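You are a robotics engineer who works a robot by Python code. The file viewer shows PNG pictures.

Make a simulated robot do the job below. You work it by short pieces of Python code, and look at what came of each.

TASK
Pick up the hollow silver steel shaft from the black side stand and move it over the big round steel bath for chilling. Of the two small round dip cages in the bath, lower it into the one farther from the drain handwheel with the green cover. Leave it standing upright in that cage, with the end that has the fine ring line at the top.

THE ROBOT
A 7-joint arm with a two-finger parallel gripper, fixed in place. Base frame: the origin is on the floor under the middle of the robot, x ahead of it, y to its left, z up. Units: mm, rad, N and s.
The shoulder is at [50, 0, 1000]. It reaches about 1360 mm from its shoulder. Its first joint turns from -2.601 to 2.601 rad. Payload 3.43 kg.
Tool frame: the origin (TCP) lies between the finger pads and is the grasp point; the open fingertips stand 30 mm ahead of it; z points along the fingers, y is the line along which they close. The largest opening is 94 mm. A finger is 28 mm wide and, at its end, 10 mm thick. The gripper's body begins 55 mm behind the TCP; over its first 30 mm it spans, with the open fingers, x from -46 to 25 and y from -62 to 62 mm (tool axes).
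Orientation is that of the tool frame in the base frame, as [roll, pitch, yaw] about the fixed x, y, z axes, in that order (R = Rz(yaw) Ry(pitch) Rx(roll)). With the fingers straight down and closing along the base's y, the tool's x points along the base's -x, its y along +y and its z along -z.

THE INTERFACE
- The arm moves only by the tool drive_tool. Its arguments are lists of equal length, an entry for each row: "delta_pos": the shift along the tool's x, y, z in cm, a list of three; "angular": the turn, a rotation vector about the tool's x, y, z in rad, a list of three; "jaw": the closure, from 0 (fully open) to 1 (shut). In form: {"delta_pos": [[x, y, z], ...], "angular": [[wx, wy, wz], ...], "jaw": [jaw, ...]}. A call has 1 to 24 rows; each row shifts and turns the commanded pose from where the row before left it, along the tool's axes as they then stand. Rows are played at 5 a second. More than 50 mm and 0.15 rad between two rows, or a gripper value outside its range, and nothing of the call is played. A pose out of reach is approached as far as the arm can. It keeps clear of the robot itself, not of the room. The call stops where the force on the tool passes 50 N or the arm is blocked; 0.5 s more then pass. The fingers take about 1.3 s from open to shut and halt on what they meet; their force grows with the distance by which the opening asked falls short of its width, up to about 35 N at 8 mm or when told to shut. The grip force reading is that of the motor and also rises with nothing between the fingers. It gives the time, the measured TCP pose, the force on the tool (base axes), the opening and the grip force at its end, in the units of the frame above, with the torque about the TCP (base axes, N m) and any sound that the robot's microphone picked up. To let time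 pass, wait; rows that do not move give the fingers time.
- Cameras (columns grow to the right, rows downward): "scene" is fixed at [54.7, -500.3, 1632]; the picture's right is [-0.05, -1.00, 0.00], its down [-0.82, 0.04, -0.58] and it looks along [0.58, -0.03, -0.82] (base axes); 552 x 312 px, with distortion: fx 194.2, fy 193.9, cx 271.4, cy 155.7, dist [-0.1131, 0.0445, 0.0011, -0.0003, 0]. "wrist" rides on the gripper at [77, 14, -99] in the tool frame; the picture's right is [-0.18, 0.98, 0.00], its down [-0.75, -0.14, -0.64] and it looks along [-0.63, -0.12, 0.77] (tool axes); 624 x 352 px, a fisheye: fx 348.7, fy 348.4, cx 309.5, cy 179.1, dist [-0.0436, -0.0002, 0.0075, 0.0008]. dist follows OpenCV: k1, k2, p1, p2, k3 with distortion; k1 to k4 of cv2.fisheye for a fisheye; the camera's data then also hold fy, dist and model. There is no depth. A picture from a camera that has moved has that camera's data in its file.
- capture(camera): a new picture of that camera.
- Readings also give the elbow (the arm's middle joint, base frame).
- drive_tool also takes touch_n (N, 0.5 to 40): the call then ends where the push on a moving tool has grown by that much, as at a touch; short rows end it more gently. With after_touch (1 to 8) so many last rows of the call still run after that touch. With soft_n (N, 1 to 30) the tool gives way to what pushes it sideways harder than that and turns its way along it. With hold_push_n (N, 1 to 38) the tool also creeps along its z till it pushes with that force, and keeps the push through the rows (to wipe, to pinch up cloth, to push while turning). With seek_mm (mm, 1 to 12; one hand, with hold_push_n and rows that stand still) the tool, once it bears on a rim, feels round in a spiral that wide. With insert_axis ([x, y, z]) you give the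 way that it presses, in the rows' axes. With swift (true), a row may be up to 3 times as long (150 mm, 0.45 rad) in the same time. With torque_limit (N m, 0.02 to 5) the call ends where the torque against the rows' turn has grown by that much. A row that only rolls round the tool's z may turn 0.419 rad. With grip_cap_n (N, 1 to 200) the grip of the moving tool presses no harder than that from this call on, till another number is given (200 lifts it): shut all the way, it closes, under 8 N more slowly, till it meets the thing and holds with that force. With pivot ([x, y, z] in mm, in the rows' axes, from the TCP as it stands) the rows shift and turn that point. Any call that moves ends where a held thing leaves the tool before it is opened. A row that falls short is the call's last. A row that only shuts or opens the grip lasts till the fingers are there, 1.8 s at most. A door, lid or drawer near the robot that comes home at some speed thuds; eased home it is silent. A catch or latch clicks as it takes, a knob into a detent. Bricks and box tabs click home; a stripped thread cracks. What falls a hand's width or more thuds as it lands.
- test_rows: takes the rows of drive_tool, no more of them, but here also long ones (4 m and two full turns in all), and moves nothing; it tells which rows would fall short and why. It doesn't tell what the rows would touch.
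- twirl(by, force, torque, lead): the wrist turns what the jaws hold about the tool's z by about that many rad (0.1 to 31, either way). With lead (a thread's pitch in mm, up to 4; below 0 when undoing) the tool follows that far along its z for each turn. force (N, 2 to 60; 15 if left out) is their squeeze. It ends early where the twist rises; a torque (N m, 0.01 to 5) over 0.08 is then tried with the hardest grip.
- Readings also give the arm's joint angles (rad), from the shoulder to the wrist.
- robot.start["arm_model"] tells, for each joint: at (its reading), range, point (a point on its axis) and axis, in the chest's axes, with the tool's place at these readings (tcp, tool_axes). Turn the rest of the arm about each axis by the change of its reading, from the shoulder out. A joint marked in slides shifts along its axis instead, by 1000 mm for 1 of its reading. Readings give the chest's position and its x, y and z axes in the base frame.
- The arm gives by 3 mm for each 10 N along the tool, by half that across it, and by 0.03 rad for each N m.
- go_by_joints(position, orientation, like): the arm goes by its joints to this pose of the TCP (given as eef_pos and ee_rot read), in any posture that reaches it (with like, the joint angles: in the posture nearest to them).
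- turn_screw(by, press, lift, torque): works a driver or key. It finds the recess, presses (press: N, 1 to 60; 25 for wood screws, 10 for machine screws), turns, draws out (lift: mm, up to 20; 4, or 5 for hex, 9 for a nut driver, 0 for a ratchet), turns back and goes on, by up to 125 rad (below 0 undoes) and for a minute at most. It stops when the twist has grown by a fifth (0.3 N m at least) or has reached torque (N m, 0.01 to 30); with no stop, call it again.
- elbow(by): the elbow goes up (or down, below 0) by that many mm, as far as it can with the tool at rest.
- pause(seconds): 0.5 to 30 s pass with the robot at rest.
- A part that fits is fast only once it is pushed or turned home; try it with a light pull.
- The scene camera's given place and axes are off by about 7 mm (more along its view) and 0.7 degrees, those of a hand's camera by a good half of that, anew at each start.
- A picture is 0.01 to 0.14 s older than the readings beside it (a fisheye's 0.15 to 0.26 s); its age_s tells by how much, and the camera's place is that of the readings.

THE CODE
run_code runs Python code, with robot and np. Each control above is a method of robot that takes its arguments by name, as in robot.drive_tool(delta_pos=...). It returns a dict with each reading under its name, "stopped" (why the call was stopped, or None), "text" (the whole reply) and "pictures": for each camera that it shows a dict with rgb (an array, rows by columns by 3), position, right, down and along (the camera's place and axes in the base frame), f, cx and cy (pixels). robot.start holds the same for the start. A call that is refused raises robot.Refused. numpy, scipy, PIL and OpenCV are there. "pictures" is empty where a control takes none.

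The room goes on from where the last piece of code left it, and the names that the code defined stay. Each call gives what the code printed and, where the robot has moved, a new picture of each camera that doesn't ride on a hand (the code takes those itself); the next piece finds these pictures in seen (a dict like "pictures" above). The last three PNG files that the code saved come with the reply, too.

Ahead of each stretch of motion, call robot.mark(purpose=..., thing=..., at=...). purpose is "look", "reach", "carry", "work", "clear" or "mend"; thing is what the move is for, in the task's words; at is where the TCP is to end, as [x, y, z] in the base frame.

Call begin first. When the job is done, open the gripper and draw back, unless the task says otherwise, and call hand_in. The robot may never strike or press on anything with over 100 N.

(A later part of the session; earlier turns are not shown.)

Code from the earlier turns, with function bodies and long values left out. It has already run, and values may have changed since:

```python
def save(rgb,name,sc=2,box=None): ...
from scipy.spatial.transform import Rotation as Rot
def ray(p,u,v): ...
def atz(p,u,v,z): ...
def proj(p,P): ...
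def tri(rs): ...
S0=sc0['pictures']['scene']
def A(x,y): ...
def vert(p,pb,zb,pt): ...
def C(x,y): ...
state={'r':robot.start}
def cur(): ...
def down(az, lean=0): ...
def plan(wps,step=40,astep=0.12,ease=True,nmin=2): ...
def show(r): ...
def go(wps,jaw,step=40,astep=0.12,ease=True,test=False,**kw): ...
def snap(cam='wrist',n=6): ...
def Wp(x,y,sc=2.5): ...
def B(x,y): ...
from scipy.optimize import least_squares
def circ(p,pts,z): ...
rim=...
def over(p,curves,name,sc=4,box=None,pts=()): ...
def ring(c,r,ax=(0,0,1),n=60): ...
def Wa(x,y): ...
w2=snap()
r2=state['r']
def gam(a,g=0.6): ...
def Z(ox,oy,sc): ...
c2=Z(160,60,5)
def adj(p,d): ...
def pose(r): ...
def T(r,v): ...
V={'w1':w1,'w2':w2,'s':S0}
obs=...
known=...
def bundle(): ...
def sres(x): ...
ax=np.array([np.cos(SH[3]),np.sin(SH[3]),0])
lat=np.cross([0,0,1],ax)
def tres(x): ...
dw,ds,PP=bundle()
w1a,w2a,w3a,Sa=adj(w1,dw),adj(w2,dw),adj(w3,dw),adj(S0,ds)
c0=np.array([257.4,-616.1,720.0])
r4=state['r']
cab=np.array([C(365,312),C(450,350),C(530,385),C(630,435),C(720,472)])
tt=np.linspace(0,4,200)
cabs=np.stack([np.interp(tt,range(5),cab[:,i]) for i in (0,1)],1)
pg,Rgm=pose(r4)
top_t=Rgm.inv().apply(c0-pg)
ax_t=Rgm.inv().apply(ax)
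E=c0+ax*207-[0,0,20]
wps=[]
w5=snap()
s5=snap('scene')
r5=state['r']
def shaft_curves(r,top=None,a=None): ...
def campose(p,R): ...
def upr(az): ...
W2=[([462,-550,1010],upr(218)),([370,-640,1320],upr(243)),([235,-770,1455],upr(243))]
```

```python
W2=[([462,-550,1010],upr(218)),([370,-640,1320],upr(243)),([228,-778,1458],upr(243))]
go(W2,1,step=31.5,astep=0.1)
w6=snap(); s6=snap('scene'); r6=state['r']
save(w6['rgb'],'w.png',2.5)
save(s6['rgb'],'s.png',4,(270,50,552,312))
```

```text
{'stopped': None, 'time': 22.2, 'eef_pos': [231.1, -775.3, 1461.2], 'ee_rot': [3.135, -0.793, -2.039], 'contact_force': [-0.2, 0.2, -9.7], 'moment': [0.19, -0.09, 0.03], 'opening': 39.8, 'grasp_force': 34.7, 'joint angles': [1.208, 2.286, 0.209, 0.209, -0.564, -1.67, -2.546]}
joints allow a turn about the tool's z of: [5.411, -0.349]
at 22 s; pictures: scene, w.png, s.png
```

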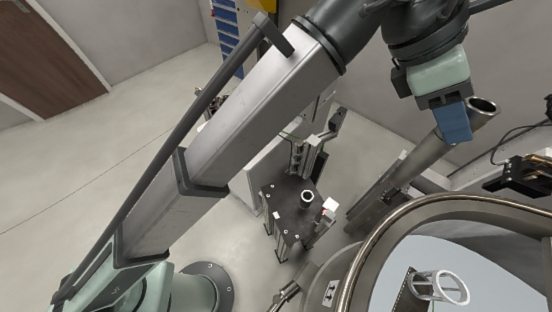

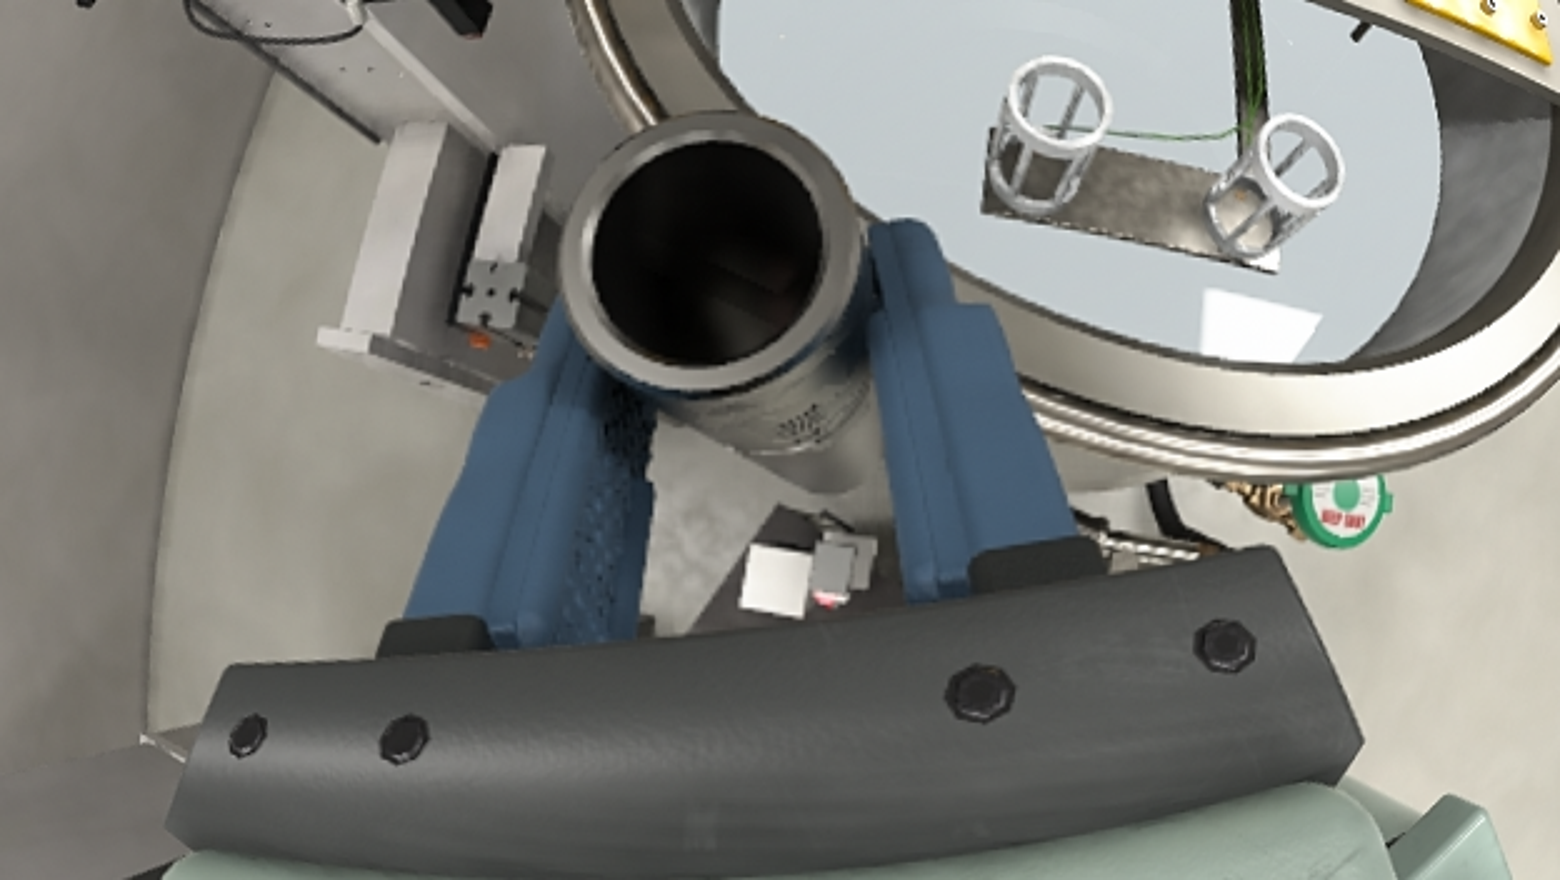

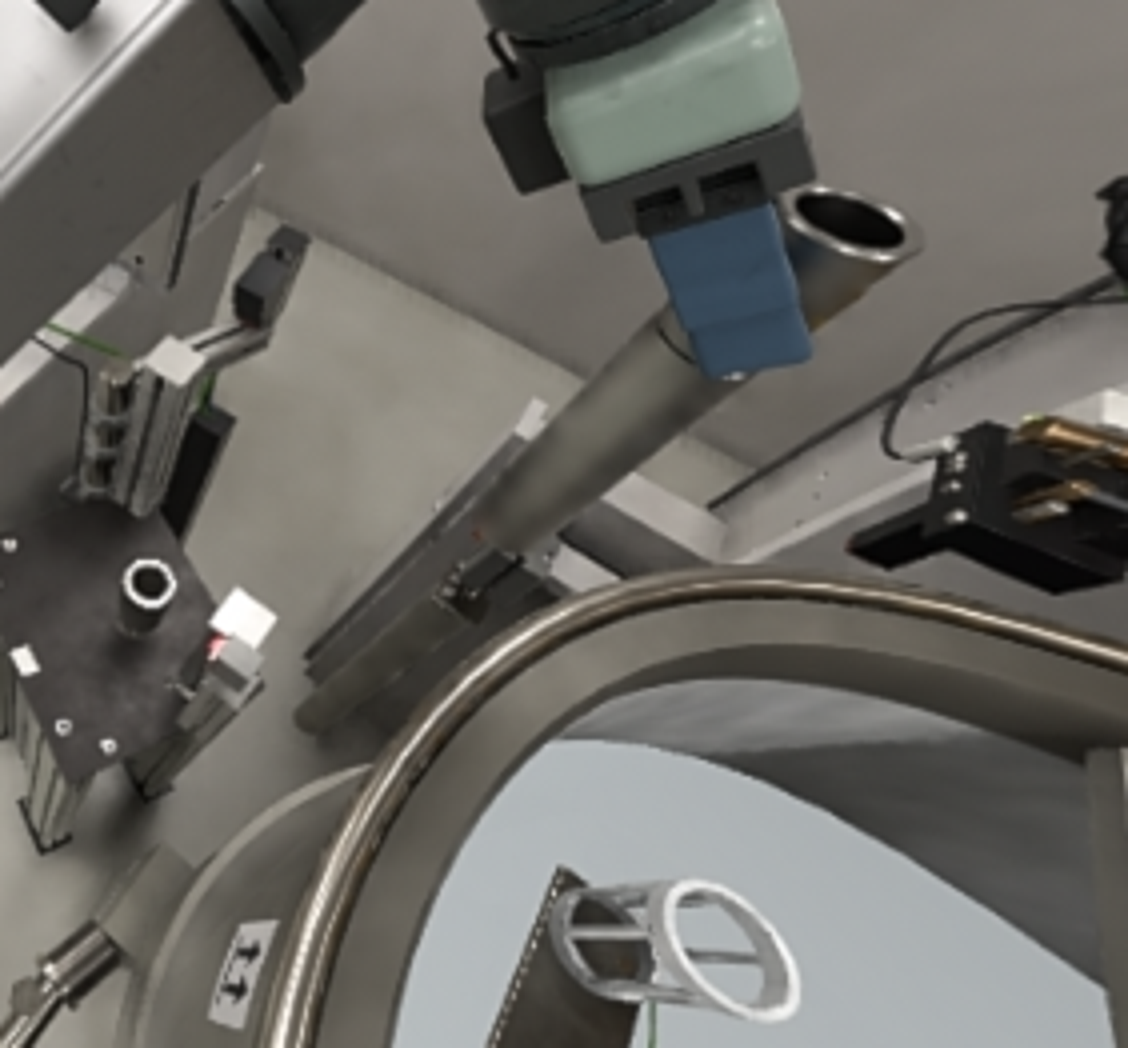

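```python
save(w6['rgb'],'a.png',9,(380,10,550,120))
save(gam(s6['rgb']),'b.png',9,(375,85,510,200))
save(gam(w6['rgb']),'c.png',6,(210,30,400,255))
```

```text
at 22 s; pictures: a.png, b.png, c.png
```

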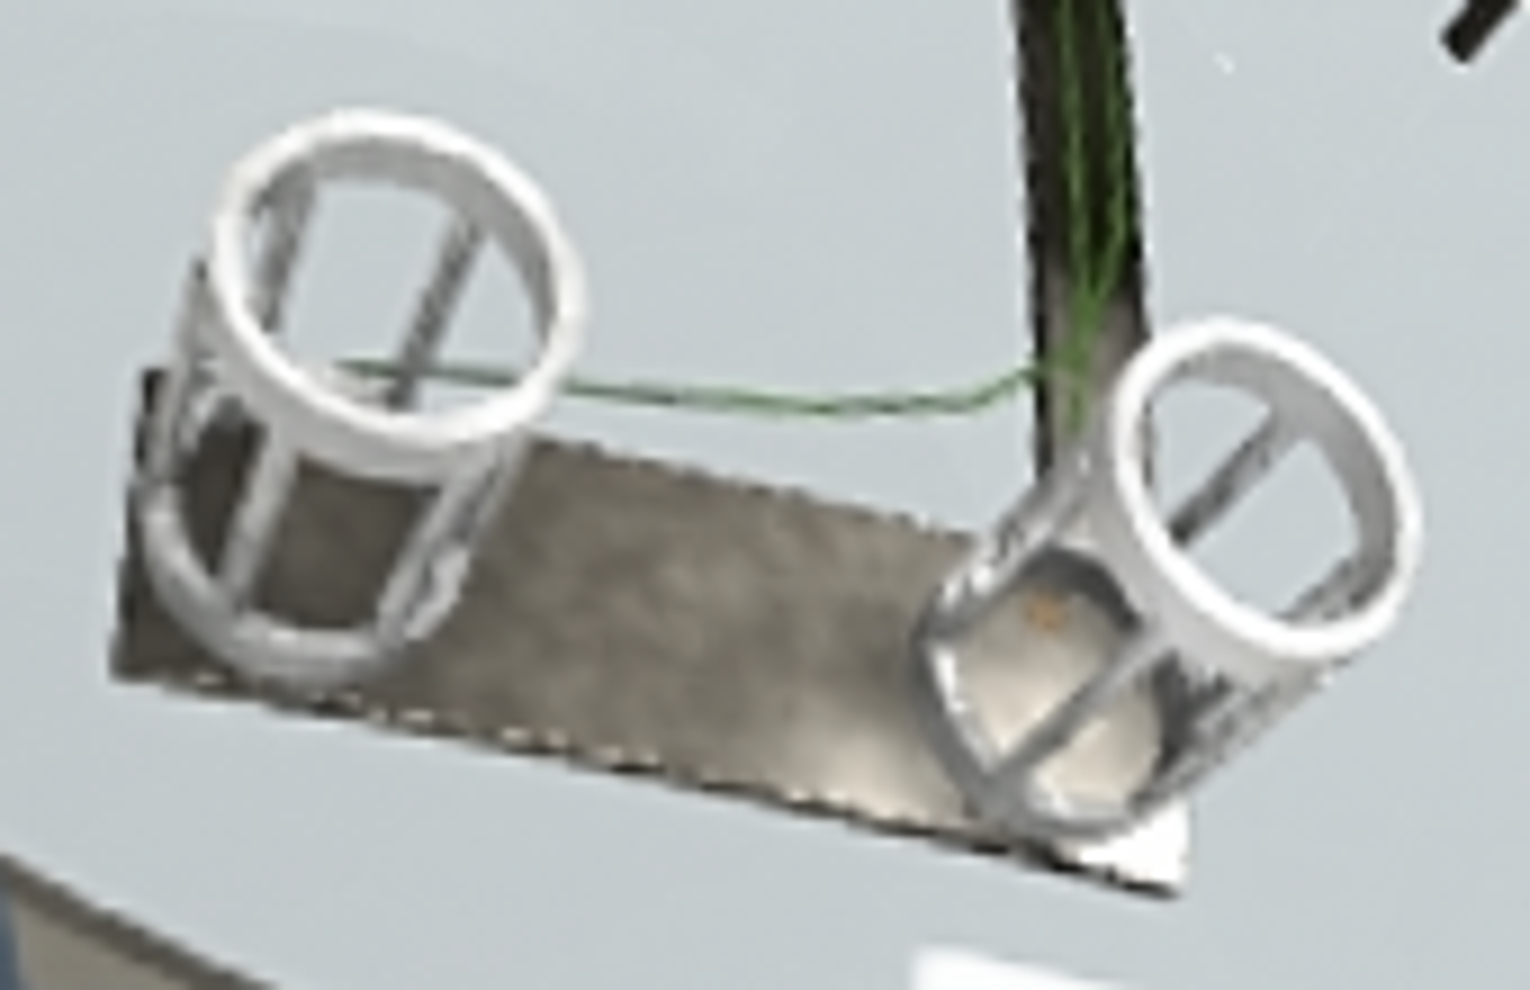

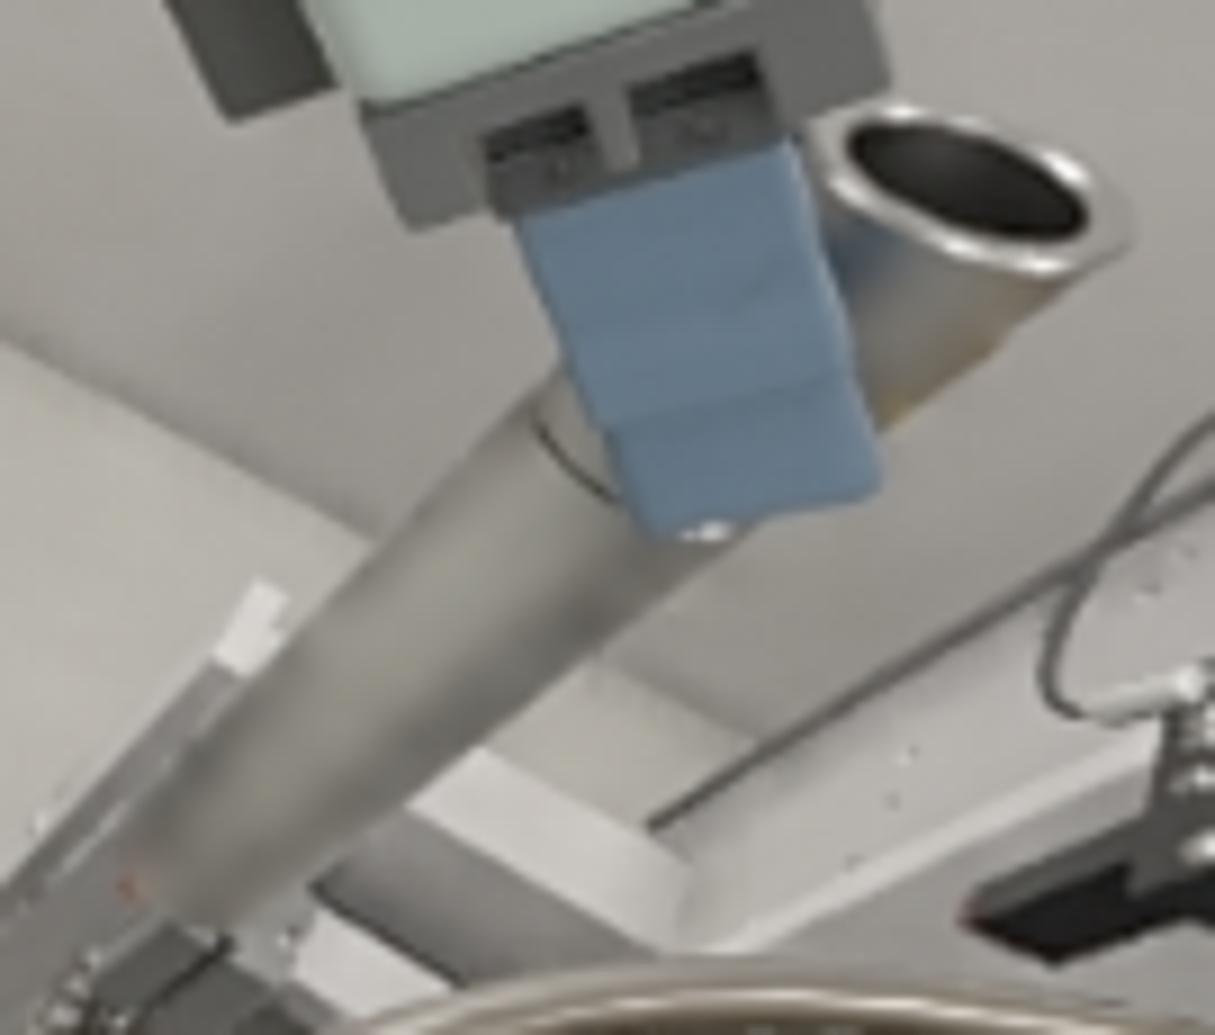

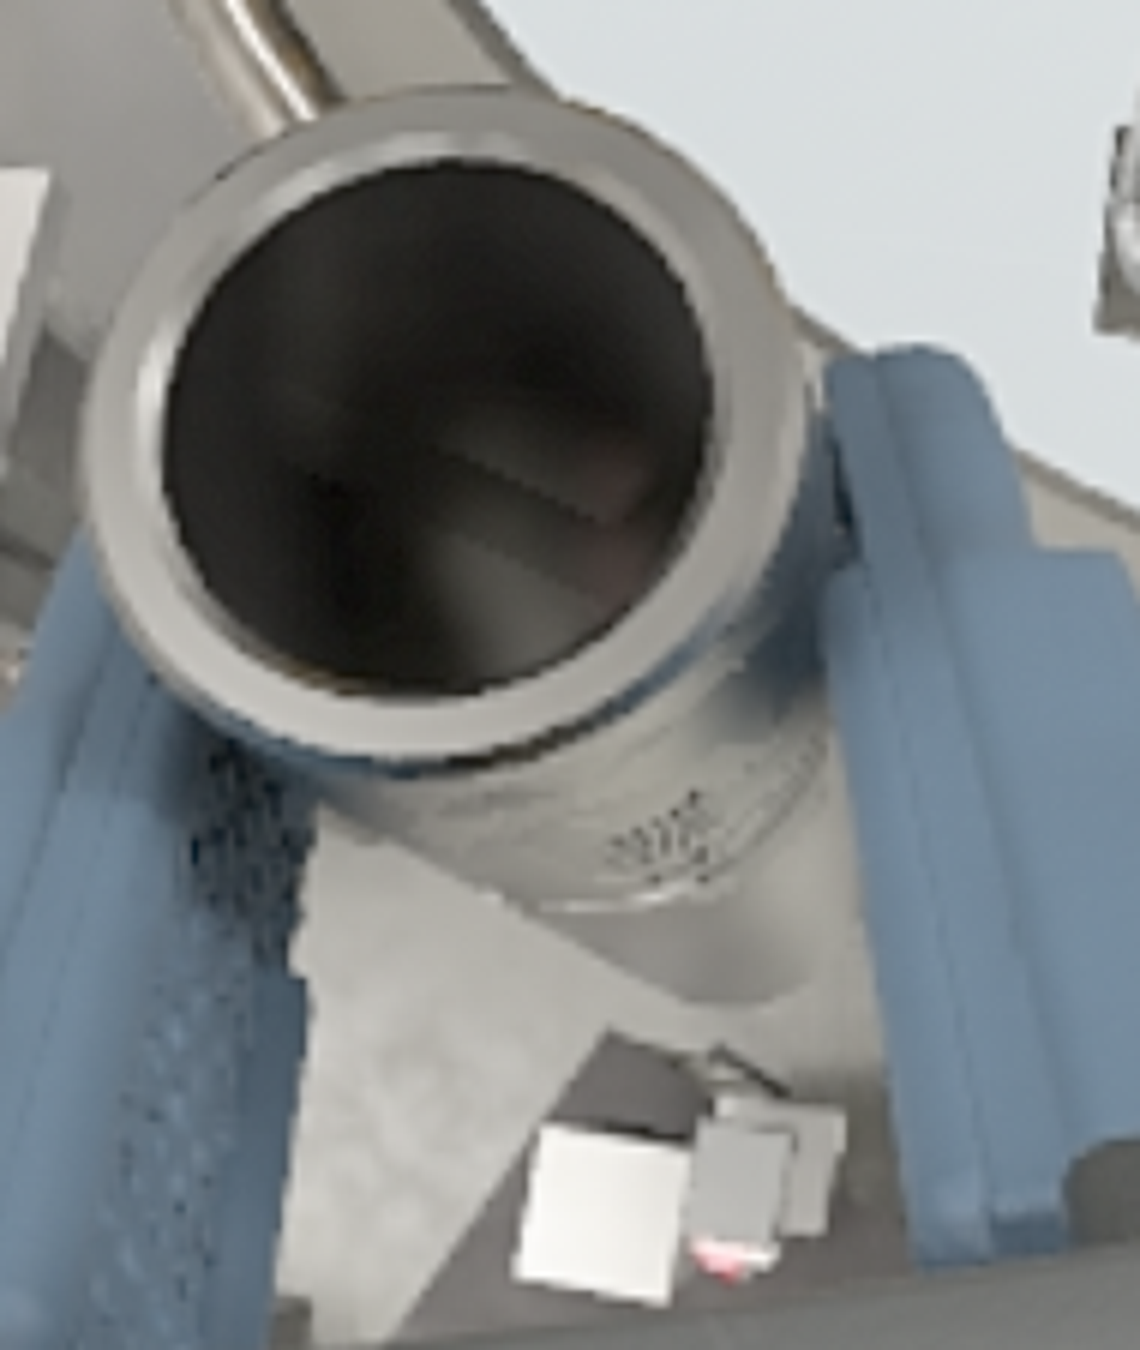

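```python
a6=Z(380,10,9);b6=Z(375,85,9);c6=Z(210,30,6);cs=Z(385,250,12)
V['w5']=w5;V['w6']=w6
obs['b2']['w5']=Wp(794,550);obs['k1']['w5']=c6(858,65);obs['k2']['w5']=c6(900,247)
obs['sq']={'w6':c6(605,1212),'s':A(820,497)}
obs['bar']={'w6':a6(110,675),'s':cs(298,195)}
obs['or']={'w6':Wp(480,340),'s':B(452,263)}
obs['prof']={'w6':Wp(491,292),'s':B(508,279)}
obs['wheel']={'w6':Wp(1346,494),'w1':Wp(22,410)}
obs['blk']={'w6':Wp(472,36),'s':B(915,283)}
cg_top={'w6':[a6(*q) for q in [(228,240),(265,160),(370,122),(480,160),(550,235),(568,310),(530,400),(440,430),(340,405),(260,335)]],
        's':[cs(*q) for q in [(625,345),(650,278),(710,252),(800,282),(900,370),(970,465),(1002,560),(985,620),(930,645),(830,625),(730,550),(660,450)]]}
bore={'w6':[c6(*q) for q in [(163,450),(200,300),(300,200),(450,158),(600,195),(690,290),(715,410),(680,545),(580,655),(430,697),(290,665),(195,570)]],
      's':[b6(*q) for q in [(845,140),(880,120),(960,130),(1040,165),(1090,215),(1050,240),(960,222),(880,180)]]}
sil6={'w6':[c6(*q) for q in [(540,915),(610,960),(670,993)]],'s':[b6(*q) for q in [(500,420),(375,542),(250,680),(750,530),(600,650),(480,745),(320,865)]]}
bot6={'w6':[c6(*q) for q in [(690,1002),(740,1010),(800,990),(840,950),(860,905)]],'s':[b6(*q) for q in [(165,915),(210,935)]]}
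rl6={'w6':[c6(*q) for q in [(560,907),(640,905),(720,868),(790,812)]],'s':[b6(*q) for q in [(540,430),(570,470),(610,498)]]}
def planeR(p,q,c,n):
    o,d=ray(p,*q);P=o+d*((c-o)@n)/(d@n);return np.linalg.norm(P-c)
RR={'w6':r6}
def bundle2():
    names=list(obs);wv=[k for k in V if k!='s']
    X0=np.concatenate([dw,ds,np.zeros(3),[15,-920,1125,29],top_t+[2,0,2],[0,0],[14.5,20.5,207,55.5],np.zeros(6*len(wv))]+[tri([ray(adj(V[v],ds if v=='s' else dw),*q) for v,q in obs[n].items()])[0] for n in names])
    n0=28+6*len(wv)
    def unpack(x):
        Vv={k:adj(V[k],x[:6]+x[28+6*i:34+6*i]) for i,k in enumerate(wv)};Vv['s']=adj(S0,x[6:12])
        a=Rot.from_rotvec([x[22]*.707,x[23],x[22]*.707]).apply(ax_t)
        return Vv,a
    def res(x):
        fp=x[12:15];Vv,a_t=unpack(x)
        r=[x[:3]/2.5,x[3:6]/0.005,x[6:9]/np.array([5,5,8]),x[9:12]/0.009,fp/np.array([2,2,1.5]),x[28:n0]/np.tile([.7,.7,.7,.002,.002,.002],len(wv)),[(x[26]-208)/2,(x[27]-56)/1.5,x[20]/0.5]]
        for i,n in enumerate(names):
            for v,q in obs[n].items(): r.append((proj(Vv[v],x[n0+3*i:n0+3+3*i])[0]-q)/(0.5 if v=='s' else 0.8))
        for P,q,sg in known: r.append((proj(Vv['s'],P)[0]-q)/sg)
        wn=adj(w2,x[:6])
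        for sx,sy,q in [(1,-1,c2(142,305)),(-1,-1,c2(248,540)),(1,1,c2(1266,107)),(-1,1,c2(1275,385))]:
            r.append((proj(wn,T(r2,[sx*(14+fp[0]),sy*(46.85+fp[1]),30+fp[2]]))[0]-q)/1.0)
        r.append([(planeR(Vv[v],q,x[15:18],np.array([0,0,1.]))-x[18])/0.8 for v in cg_top for q in cg_top[v]])
        p,R=pose(r6);c=p+R.apply(x[19:22]);a=R.apply(a_t)
        Vh={'w6':adj(w6,x[:6]),'s':Vv['s']}
        r.append([(planeR(Vh[v],q,c+a*0.5,a)-x[24])/(1. if v=='s' else .3) for v in bore for q in bore[v]])
        r.append([(planeR(Vh[v],q,c+a*x[26],a)-x[25])/(2. if v=='s' else .7) for v in bot6 for q in bot6[v]])
        r.append([(planeR(Vh[v],q,c+a*x[27],a)-x[25]+.7)/(1.5 if v=='s' else .7) for v in rl6 for q in rl6[v]])
        for v in sil6:
            for q in sil6[v]:
                o,d=ray(Vh[v],*q);n=np.cross(d,a);n/=np.linalg.norm(n);r.append([(abs((c-o)@n)-x[25])/0.8])
        return np.concatenate(r)
    o=least_squares(res,X0,x_scale='jac',loss='soft_l1');x=o.x
    print('cost',o.cost,len(o.fun),'dw',x[:6].round(4),'ds',x[6:12].round(4),x[12:15].round(1),'max',np.abs(o.fun).max())
    Vv,a=unpack(x)
    print('cage',x[15:19].round(1),'top_t',x[19:22].round(1),'ax',a.round(4),'dims',x[24:28].round(1),'world ax',pose(r6)[1].apply(a).round(4))
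    P={n:x[n0+3*i:n0+3+3*i] for i,n in enumerate(names)}
    print({n:P[n].round().tolist() for n in P})
    return x,Vv,a,P
X,Vv,ax_h,PP=bundle2()
dw,ds=X[:6],X[6:12];top_h=X[19:22];CG=X[15:18];Sa=Vv['s'];w6a=Vv['w6']
c2nd=atz(w6a,*a6(1268,487),CG[2]);print('other cage',c2nd.round(),'dist to wheel',np.linalg.norm((CG-PP['wheel'])[:2]),np.linalg.norm((c2nd-PP['wheel'])[:2]))
rimw=[Wp(*q) for q in [(585,10),(630,110),(1060,420),(1170,455),(1290,465),(1420,440),(1540,375)]]
o=least_squares(lambda x:[np.linalg.norm(atz(p,*q,x[2])[:2]-x[:2])-x[3] for p,l in ((Sa,rim),(w6a,rimw)) for q in l],[-178,-966,1200,378]);print('rim',o.x.round(1),o.fun.round(1));RIM=o.x
zf=PP['bar'][2]
cc=[ring(CG,X[18]),ring([CG[0],CG[1],zf],X[18]+2.5)]
over(w6a,cc,'a.png',7,(380,10,550,120));over(dict(Sa,rgb=s6['rgb']),cc+shaft_curves(r6,top_h,ax_h),'b.png',5,(350,80,552,312))
```

```text
cost 37.89407693912844 214 dw [2.0565 0.8586 4.4053 0.0055 0.0006 0.0031] ds [ 6.1989  0.5559 -6.5315 -0.0037  0.0094  0.0068] [-0.5  1.   0.5] max 2.609006218101001
cage [  20.6 -875.4 1182.    25.6] top_t [30.3  0.7 -3.4] ax [-0.7168  0.002   0.6972] dims [ 14.2  19.7 208.4  57.8] world ax [-0.003   0.0086 -1.    ]
{'b1': [456.0, -517.0, 701.0], 'b2': [511.0, -543.0, 702.0], 'b3': [270.0, -590.0, 699.0], 'k1': [333.0, -547.0, 700.0], 'k2': [364.0, -534.0, 700.0], 'sl': [389.0, -690.0, 825.0], 'pc': [502.0, -478.0, 702.0], 'lab': [-9.0, -652.0, 946.0], 'sq': [319.0, -771.0, 877.0], 'bar': [63.0, -875.0, 1078.0], 'or': [458.0, -1158.0, 759.0], 'prof': [405.0, -1160.0, 826.0], 'wheel': [-227.0, -473.0, 691.0], 'blk': [254.0, -1181.0, 1124.0]}
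other cage [ -79. -776. 1182.] dist to wheel 472.4583721990718 336.97360021835254
rim [-177.2 -973.5 1197.7  383.7] [ 0.8  3.4  1.6  0.6 -1.5 -0.5  0.3 -0.8 -0.9  3.7 -2.5 -0.5 -0.9  1.3  0.2 -3.1 -1.2]
at 22 s; pictures: a.png, b.png
```

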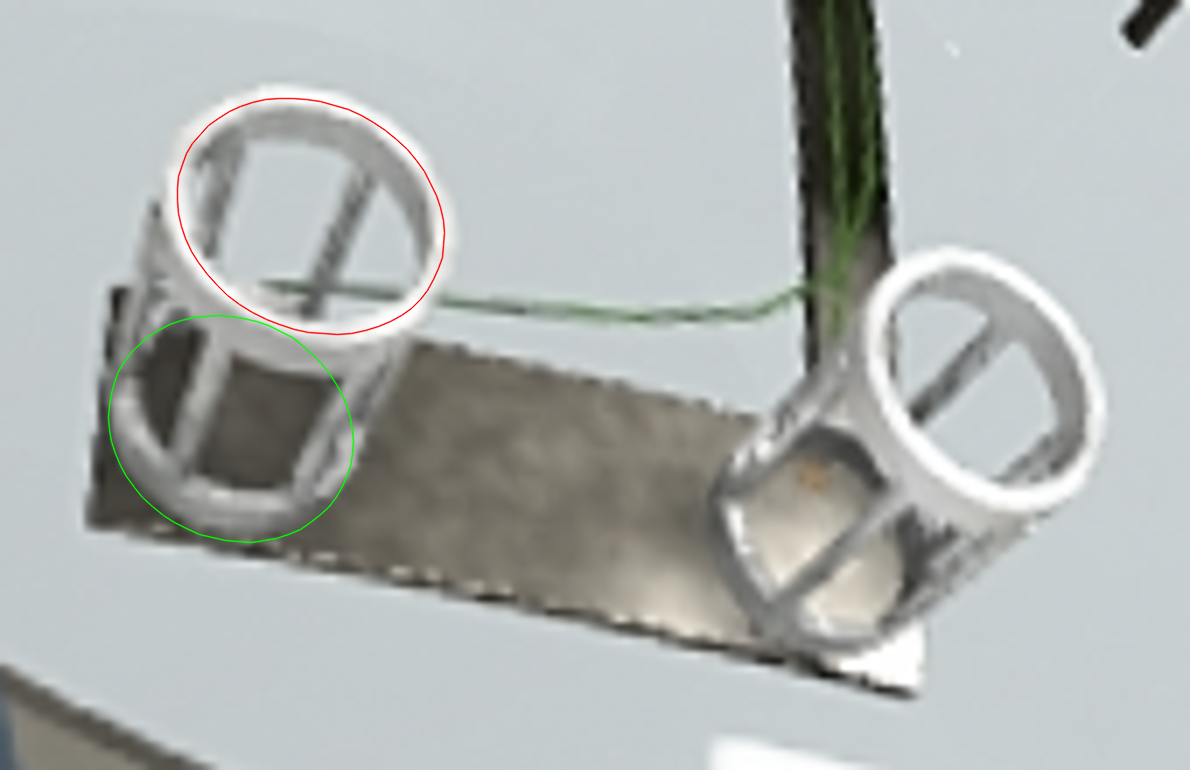

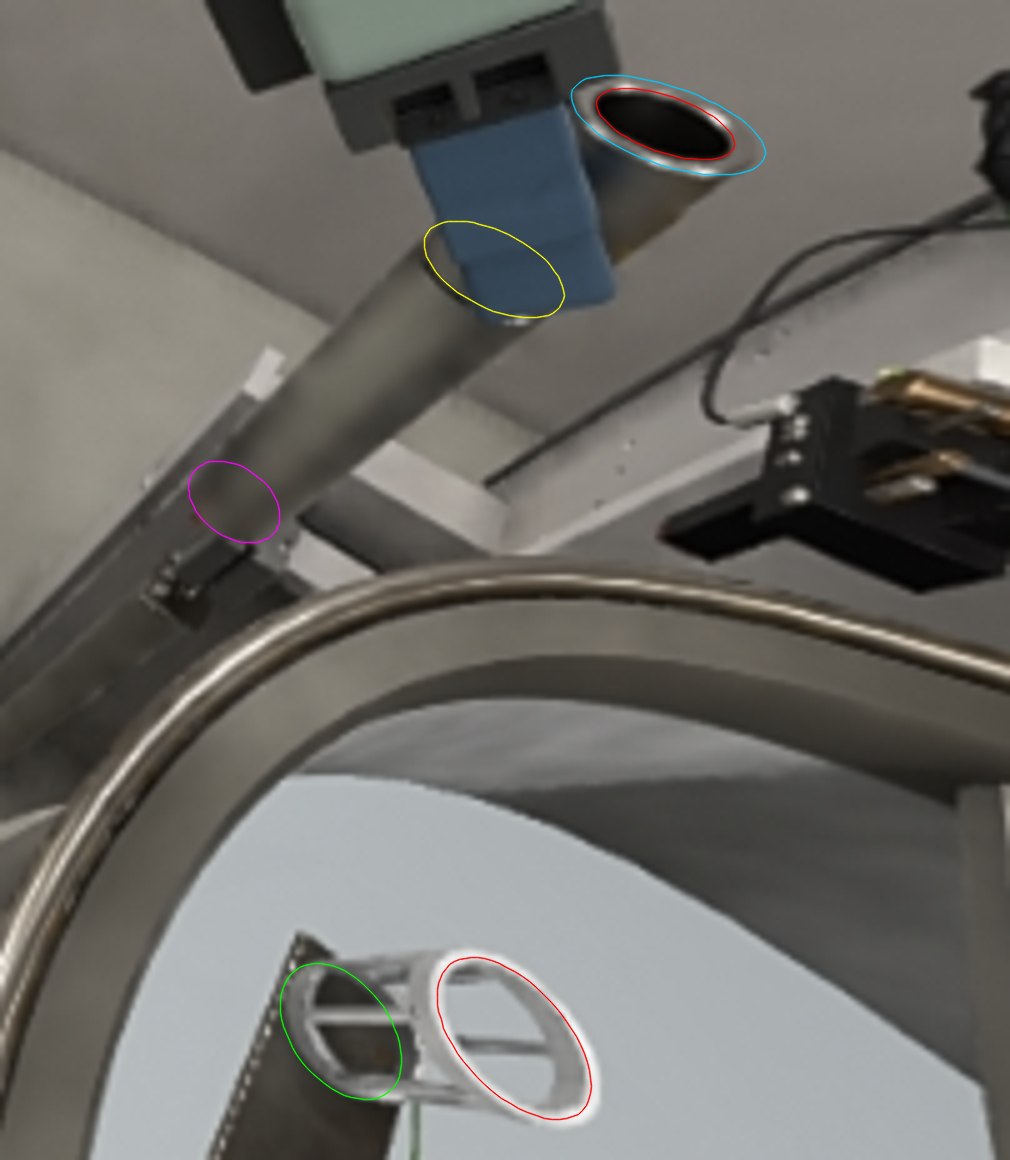

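```python
LS=208.
def upright(R):
    a=R.apply(ax_h);v=np.cross(a,[0,0,-1.]);return Rot.from_rotvec(v)*R
def tcp_for(bottom,R): return np.array(bottom,float)-R.apply(top_h+ax_h*LS)
Rh=upright(Rot.from_euler('z',-3,degrees=True)*cur()[1])
H=tcp_for([CG[0],CG[1],CG[2]+20],Rh)
W3=[(tcp_for([90,-845,1262],Rh),Rh),(H,Rh)]
F=tcp_for([CG[0],CG[1],1083],Rh)
print(H,F,F-Rh.apply([0,0,200]))
go(W3+[(F,Rh)],1,step=25,test=True)
robot.mark(purpose='carry',thing='hollow silver steel shaft',at=F.round().tolist())
go(W3,1,step=22)
w7=snap(); s7=snap('scene'); r7=state['r']
cc=[ring(CG,X[18]),ring([CG[0],CG[1],1083],X[18]+2.5)]
over(adj(w7,dw),cc+shaft_curves(r7,top_h,ax_h)[2:3],'w.png',2.5)
over(dict(Sa,rgb=s7['rgb']),cc+shaft_curves(r7,top_h,ax_h),'s.png',7,(380,190,552,312))
```

```text
[  30.59474801 -859.69629015 1385.91913878] [  30.59474801 -859.69629015 1266.90418365] [ 102.24526925 -735.51369662 1406.34910564]
16 every row is in reach
{'stopped': None, 'time': 25.3, 'eef_pos': [30.3, -859.5, 1384.5], 'ee_rot': [3.139, -0.8, -2.095], 'contact_force': [-0.3, 0.9, -9.5], 'moment': [0.13, -0.1, 0.01], 'opening': 39.8, 'grasp_force': 34.8, 'joint angles': [1.497, 2.19, 0.202, 0.202, -0.417, -1.494, -2.665]}
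joints allow a turn about the tool's z of: [5.585, -0.349]
at 25 s; pictures: scene, w.png, s.png
```

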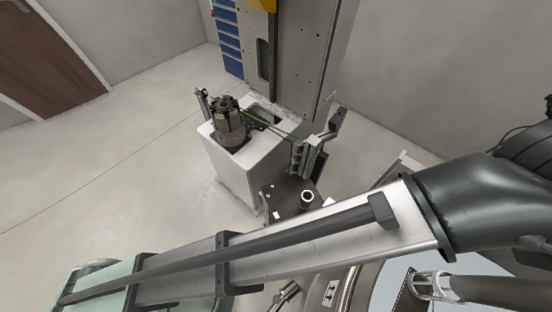

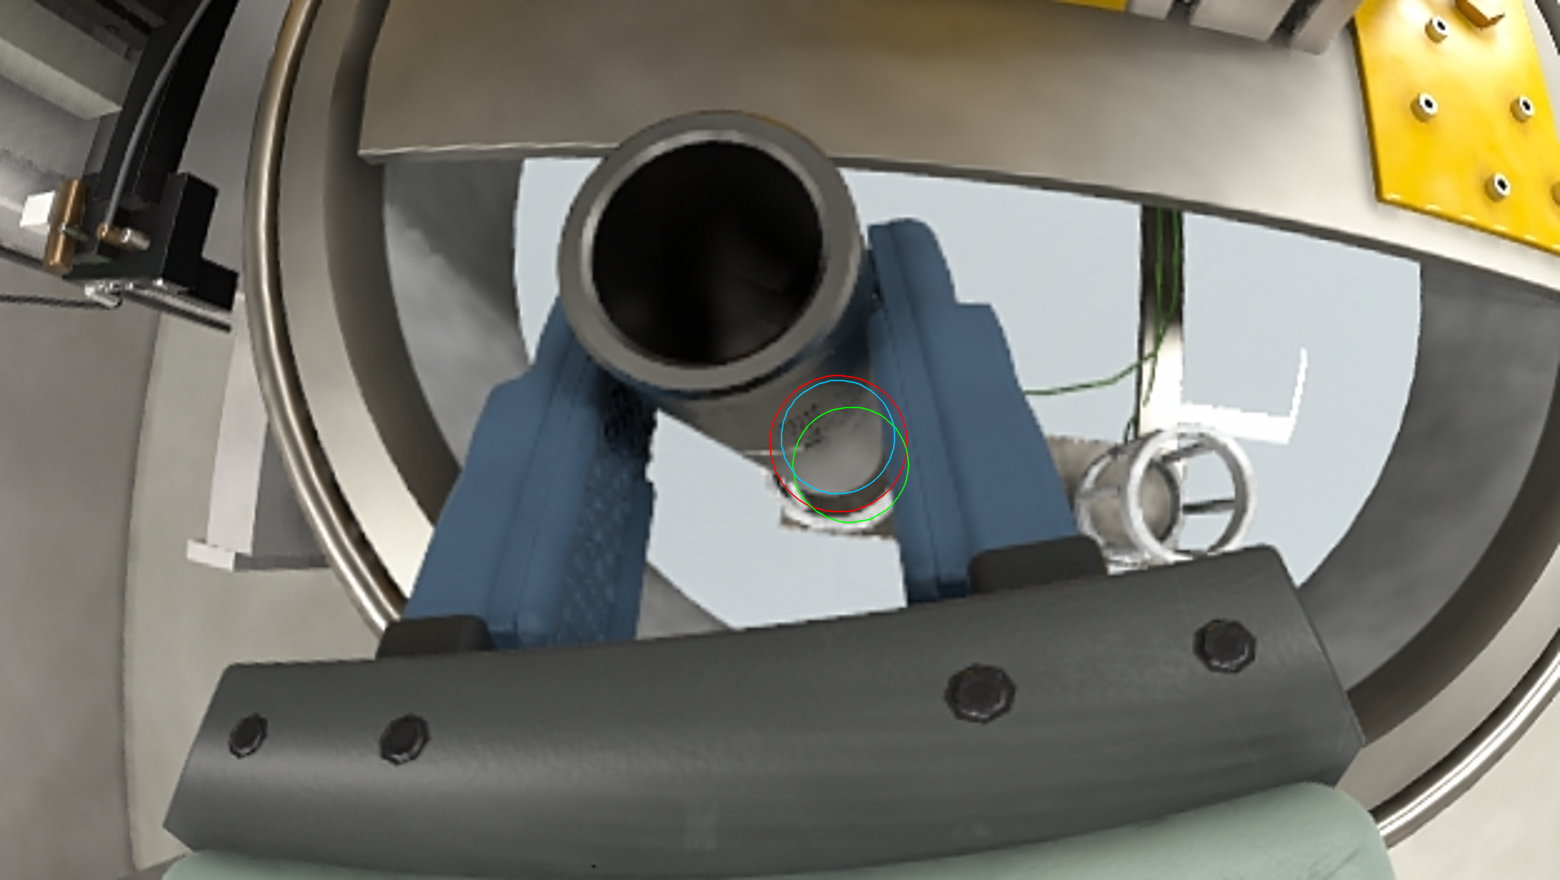

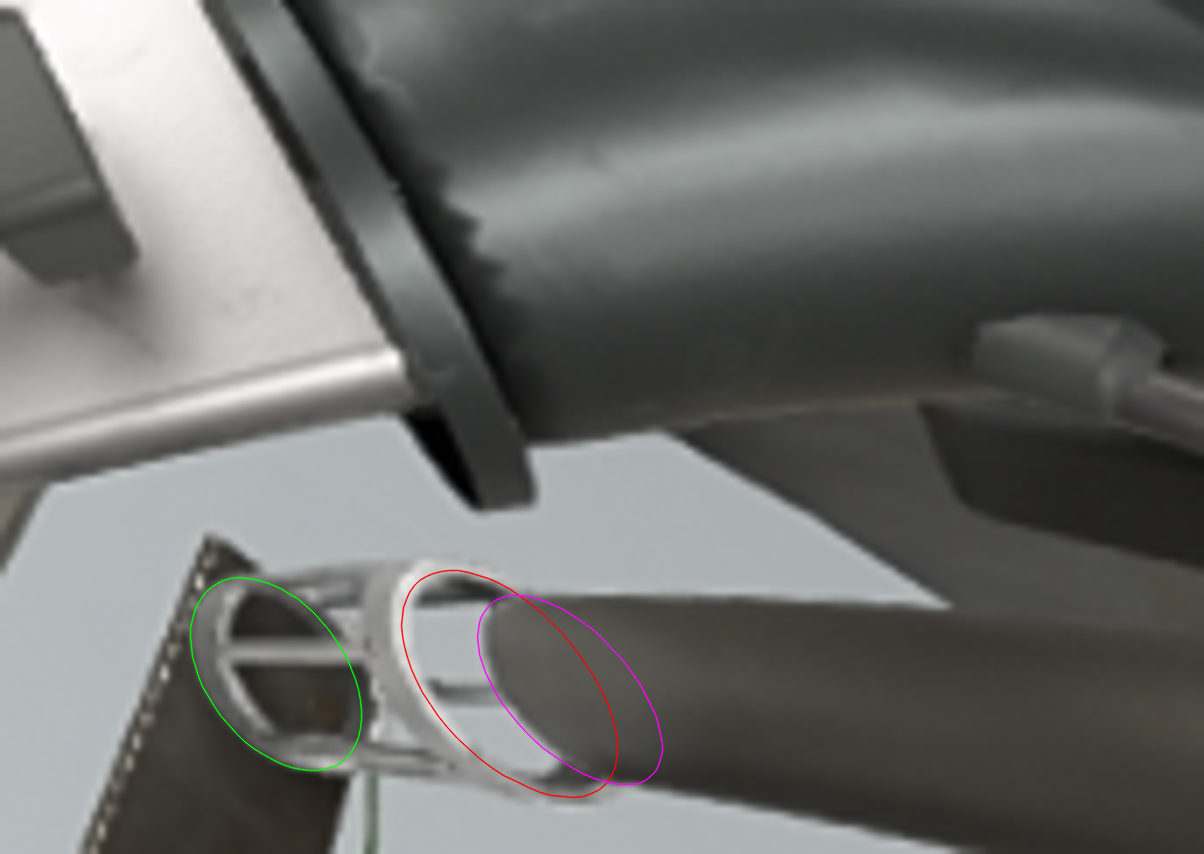

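```python
w7a=adj(w7,dw)
over(w7a,cc[:1]+shaft_curves(r7,top_h,ax_h)[2:3],'a.png',14,(295,150,375,225))
save(w7['rgb'],'b.png',14,(295,150,375,225))
save(w7['rgb'],'c.png',12,(420,160,510,240))
```

```text
at 25 s; pictures: a.png, b.png, c.png
```

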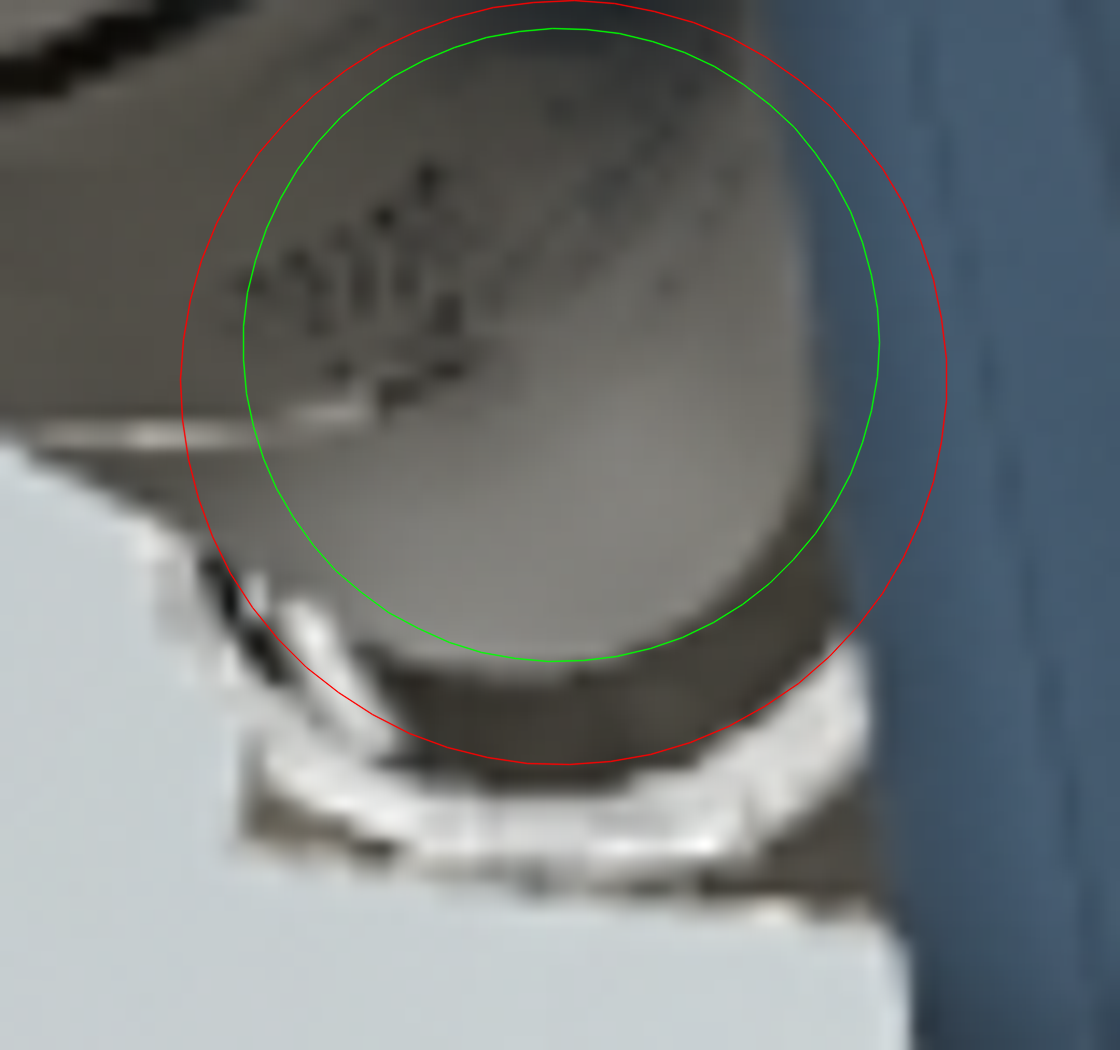

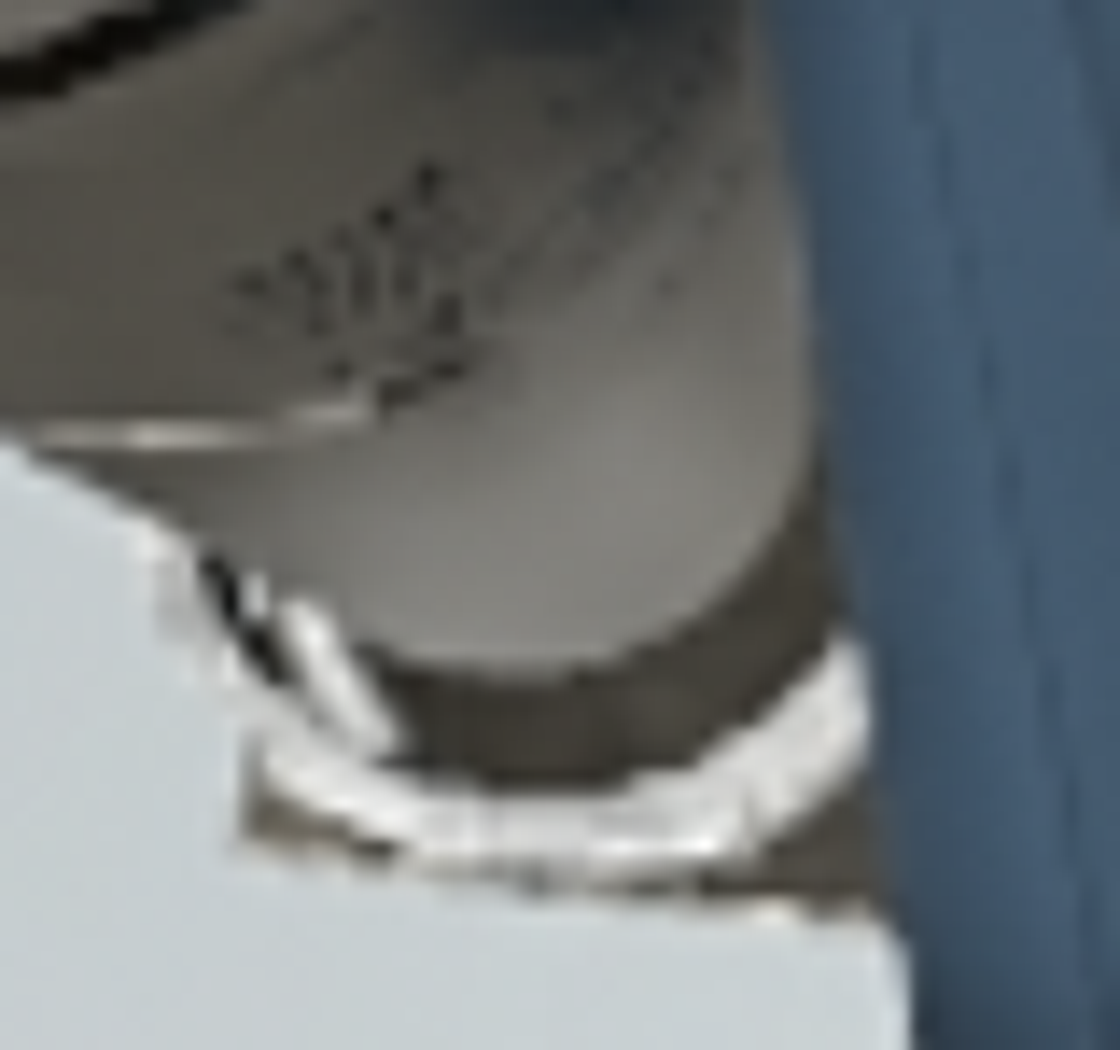

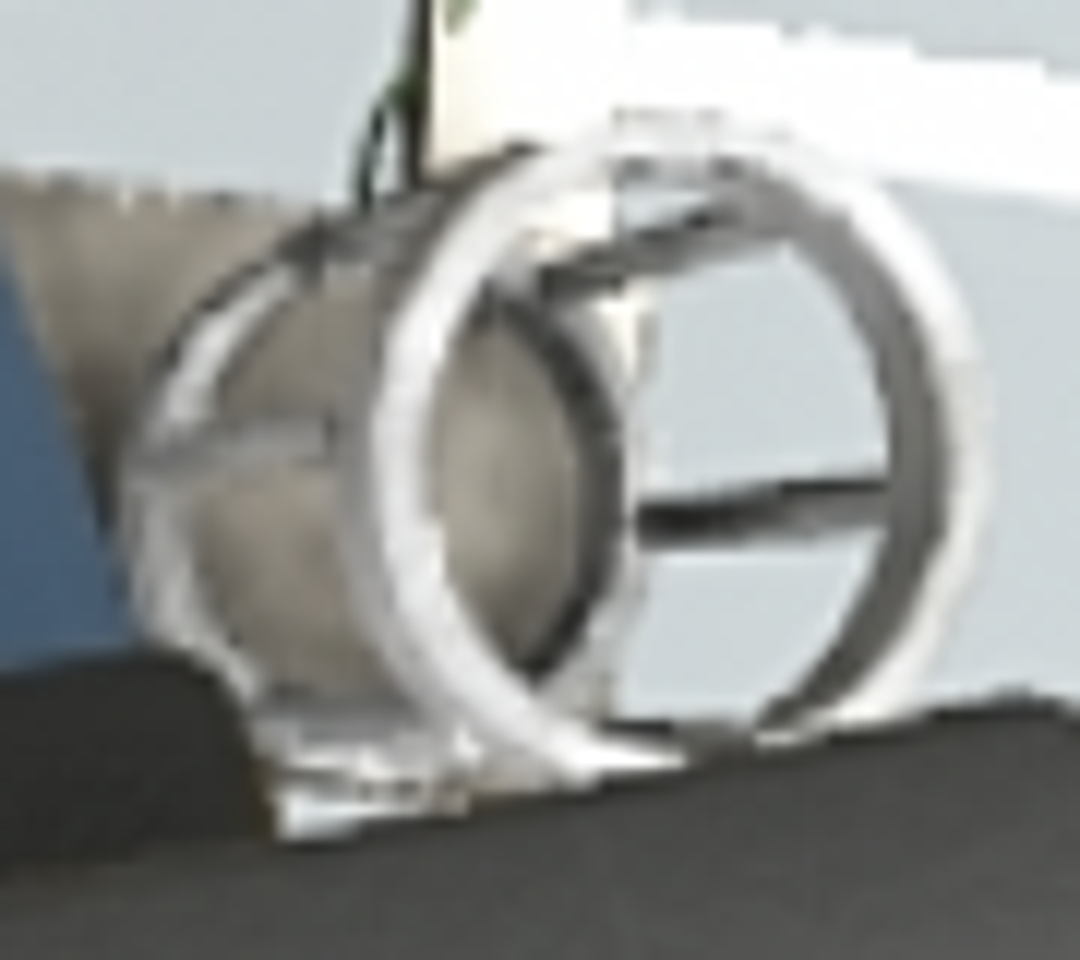

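```python
a7=Z(295,150,14);s7z=Z(380,190,7);zz=np.array([0,0,1.])
def fitc(l,x0,R=None):
    o=least_squares(lambda x:[planeR(p,q,x[:3],zz)-x[3] for p,qs in l for q in qs]+([(x[3]-R)*3] if R else []),x0);print(o.x.round(1),o.fun.round(1));return o.x
cgf=fitc([(w7a,[a7(*q) for q in [(160,545),(195,650),(280,755),(400,815),(540,828),(700,795),(790,735),(850,660)]]),(Sa,cg_top['s'])],[*CG,25.6])
sbf=fitc([(w7a,[a7(*q) for q in [(360,645),(430,672),(520,680),(620,660),(700,615),(770,540),(810,440)]]),(Sa,[s7z(*q) for q in [(510,597),(490,615),(487,650),(505,700),(540,742),(580,770),(620,783)]])],[20,-875,1201,20])
print('delta',(cgf-sbf).round(1), 'model bottom',T(r7,top_h+ax_h*LS).round(1),'top',T(r7,top_h).round(1))
print('other',tri([ray(w7a,*Z(420,160,12)(685,440)),ray(w6a,*a6(1268,487))]))
print('bar',tri([ray(w7a,*a7(243,835)),ray(Sa,*cs(298,195))]))
```

```text
[  22.4 -872.8 1185.5   26.2] [ 1.7  2.4  2.6  1.8  0.6  0.1 -0.6 -1.5 -1.  -1.7 -1.5 -2.  -2.5 -0.8  0.7  1.   0.8  1.1  0.2 -1.3]
[  20.6 -876.7 1203.4   21. ] [ 1.4  1.3  1.   0.5 -0.1 -1.  -2.1 -1.8 -1.3 -0.7  0.8  1.2  0.8 -0.1]
delta [  1.8   3.9 -17.9   5.2] model bottom [  19.6 -875.  1200.6] top [  20.3 -875.3 1408.6]
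other (array([ -74.19764754, -775.66650969, 1188.0726349 ]), [np.float64(0.25666344270343855), np.float64(0.2566634427034188)])
bar (array([  64.30718335, -873.14760445, 1081.63211677]), [np.float64(0.9459623018883802), np.float64(0.9459623018884201)])
at 25 s; pictures: none, as the robot has not moved
```

```python
def rows_world(ds_,jaw,**kw):
    p,R=cur()
    r=robot.drive_tool(delta_pos=[(R.inv().apply(d)/10).tolist() for d in ds_],angular=[[0,0,0]]*len(ds_),jaw=jaw if isinstance(jaw,list) else [jaw]*len(ds_),**kw)
    state['r']=r;show(r);return r
r=rows_world([[0.9,2.2,-4],[0.6,1.4,-4],[0,0,-4],[0,0,-3],[0,0,-3],[0,0,-3],[0,0,-4]]+[[0,0,-10]]*8,1,touch_n=5)
w8=snap(); s8=snap('scene'); r8=state['r']
save(w8['rgb'],'w.png',5,(200,30,460,260))
over(dict(Sa,rgb=s8['rgb']),cc+shaft_curves(r8,top_h,ax_h),'s.png',7,(380,190,552,312))
```

```text
{'stopped': None, 'time': 30.4, 'eef_pos': [33.8, -855.2, 1280.8], 'ee_rot': [3.139, -0.8, -2.095], 'contact_force': [0.9, 0.3, -9.0], 'moment': [0.17, -0.08, -0.01], 'opening': 39.8, 'grasp_force': 34.7, 'joint angles': [1.496, 2.091, 0.173, 0.173, -0.424, -1.405, -2.621]}
joints allow a turn about the tool's z of: [5.585, -0.349]
at 30 s; pictures: scene, w.png, s.png
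```

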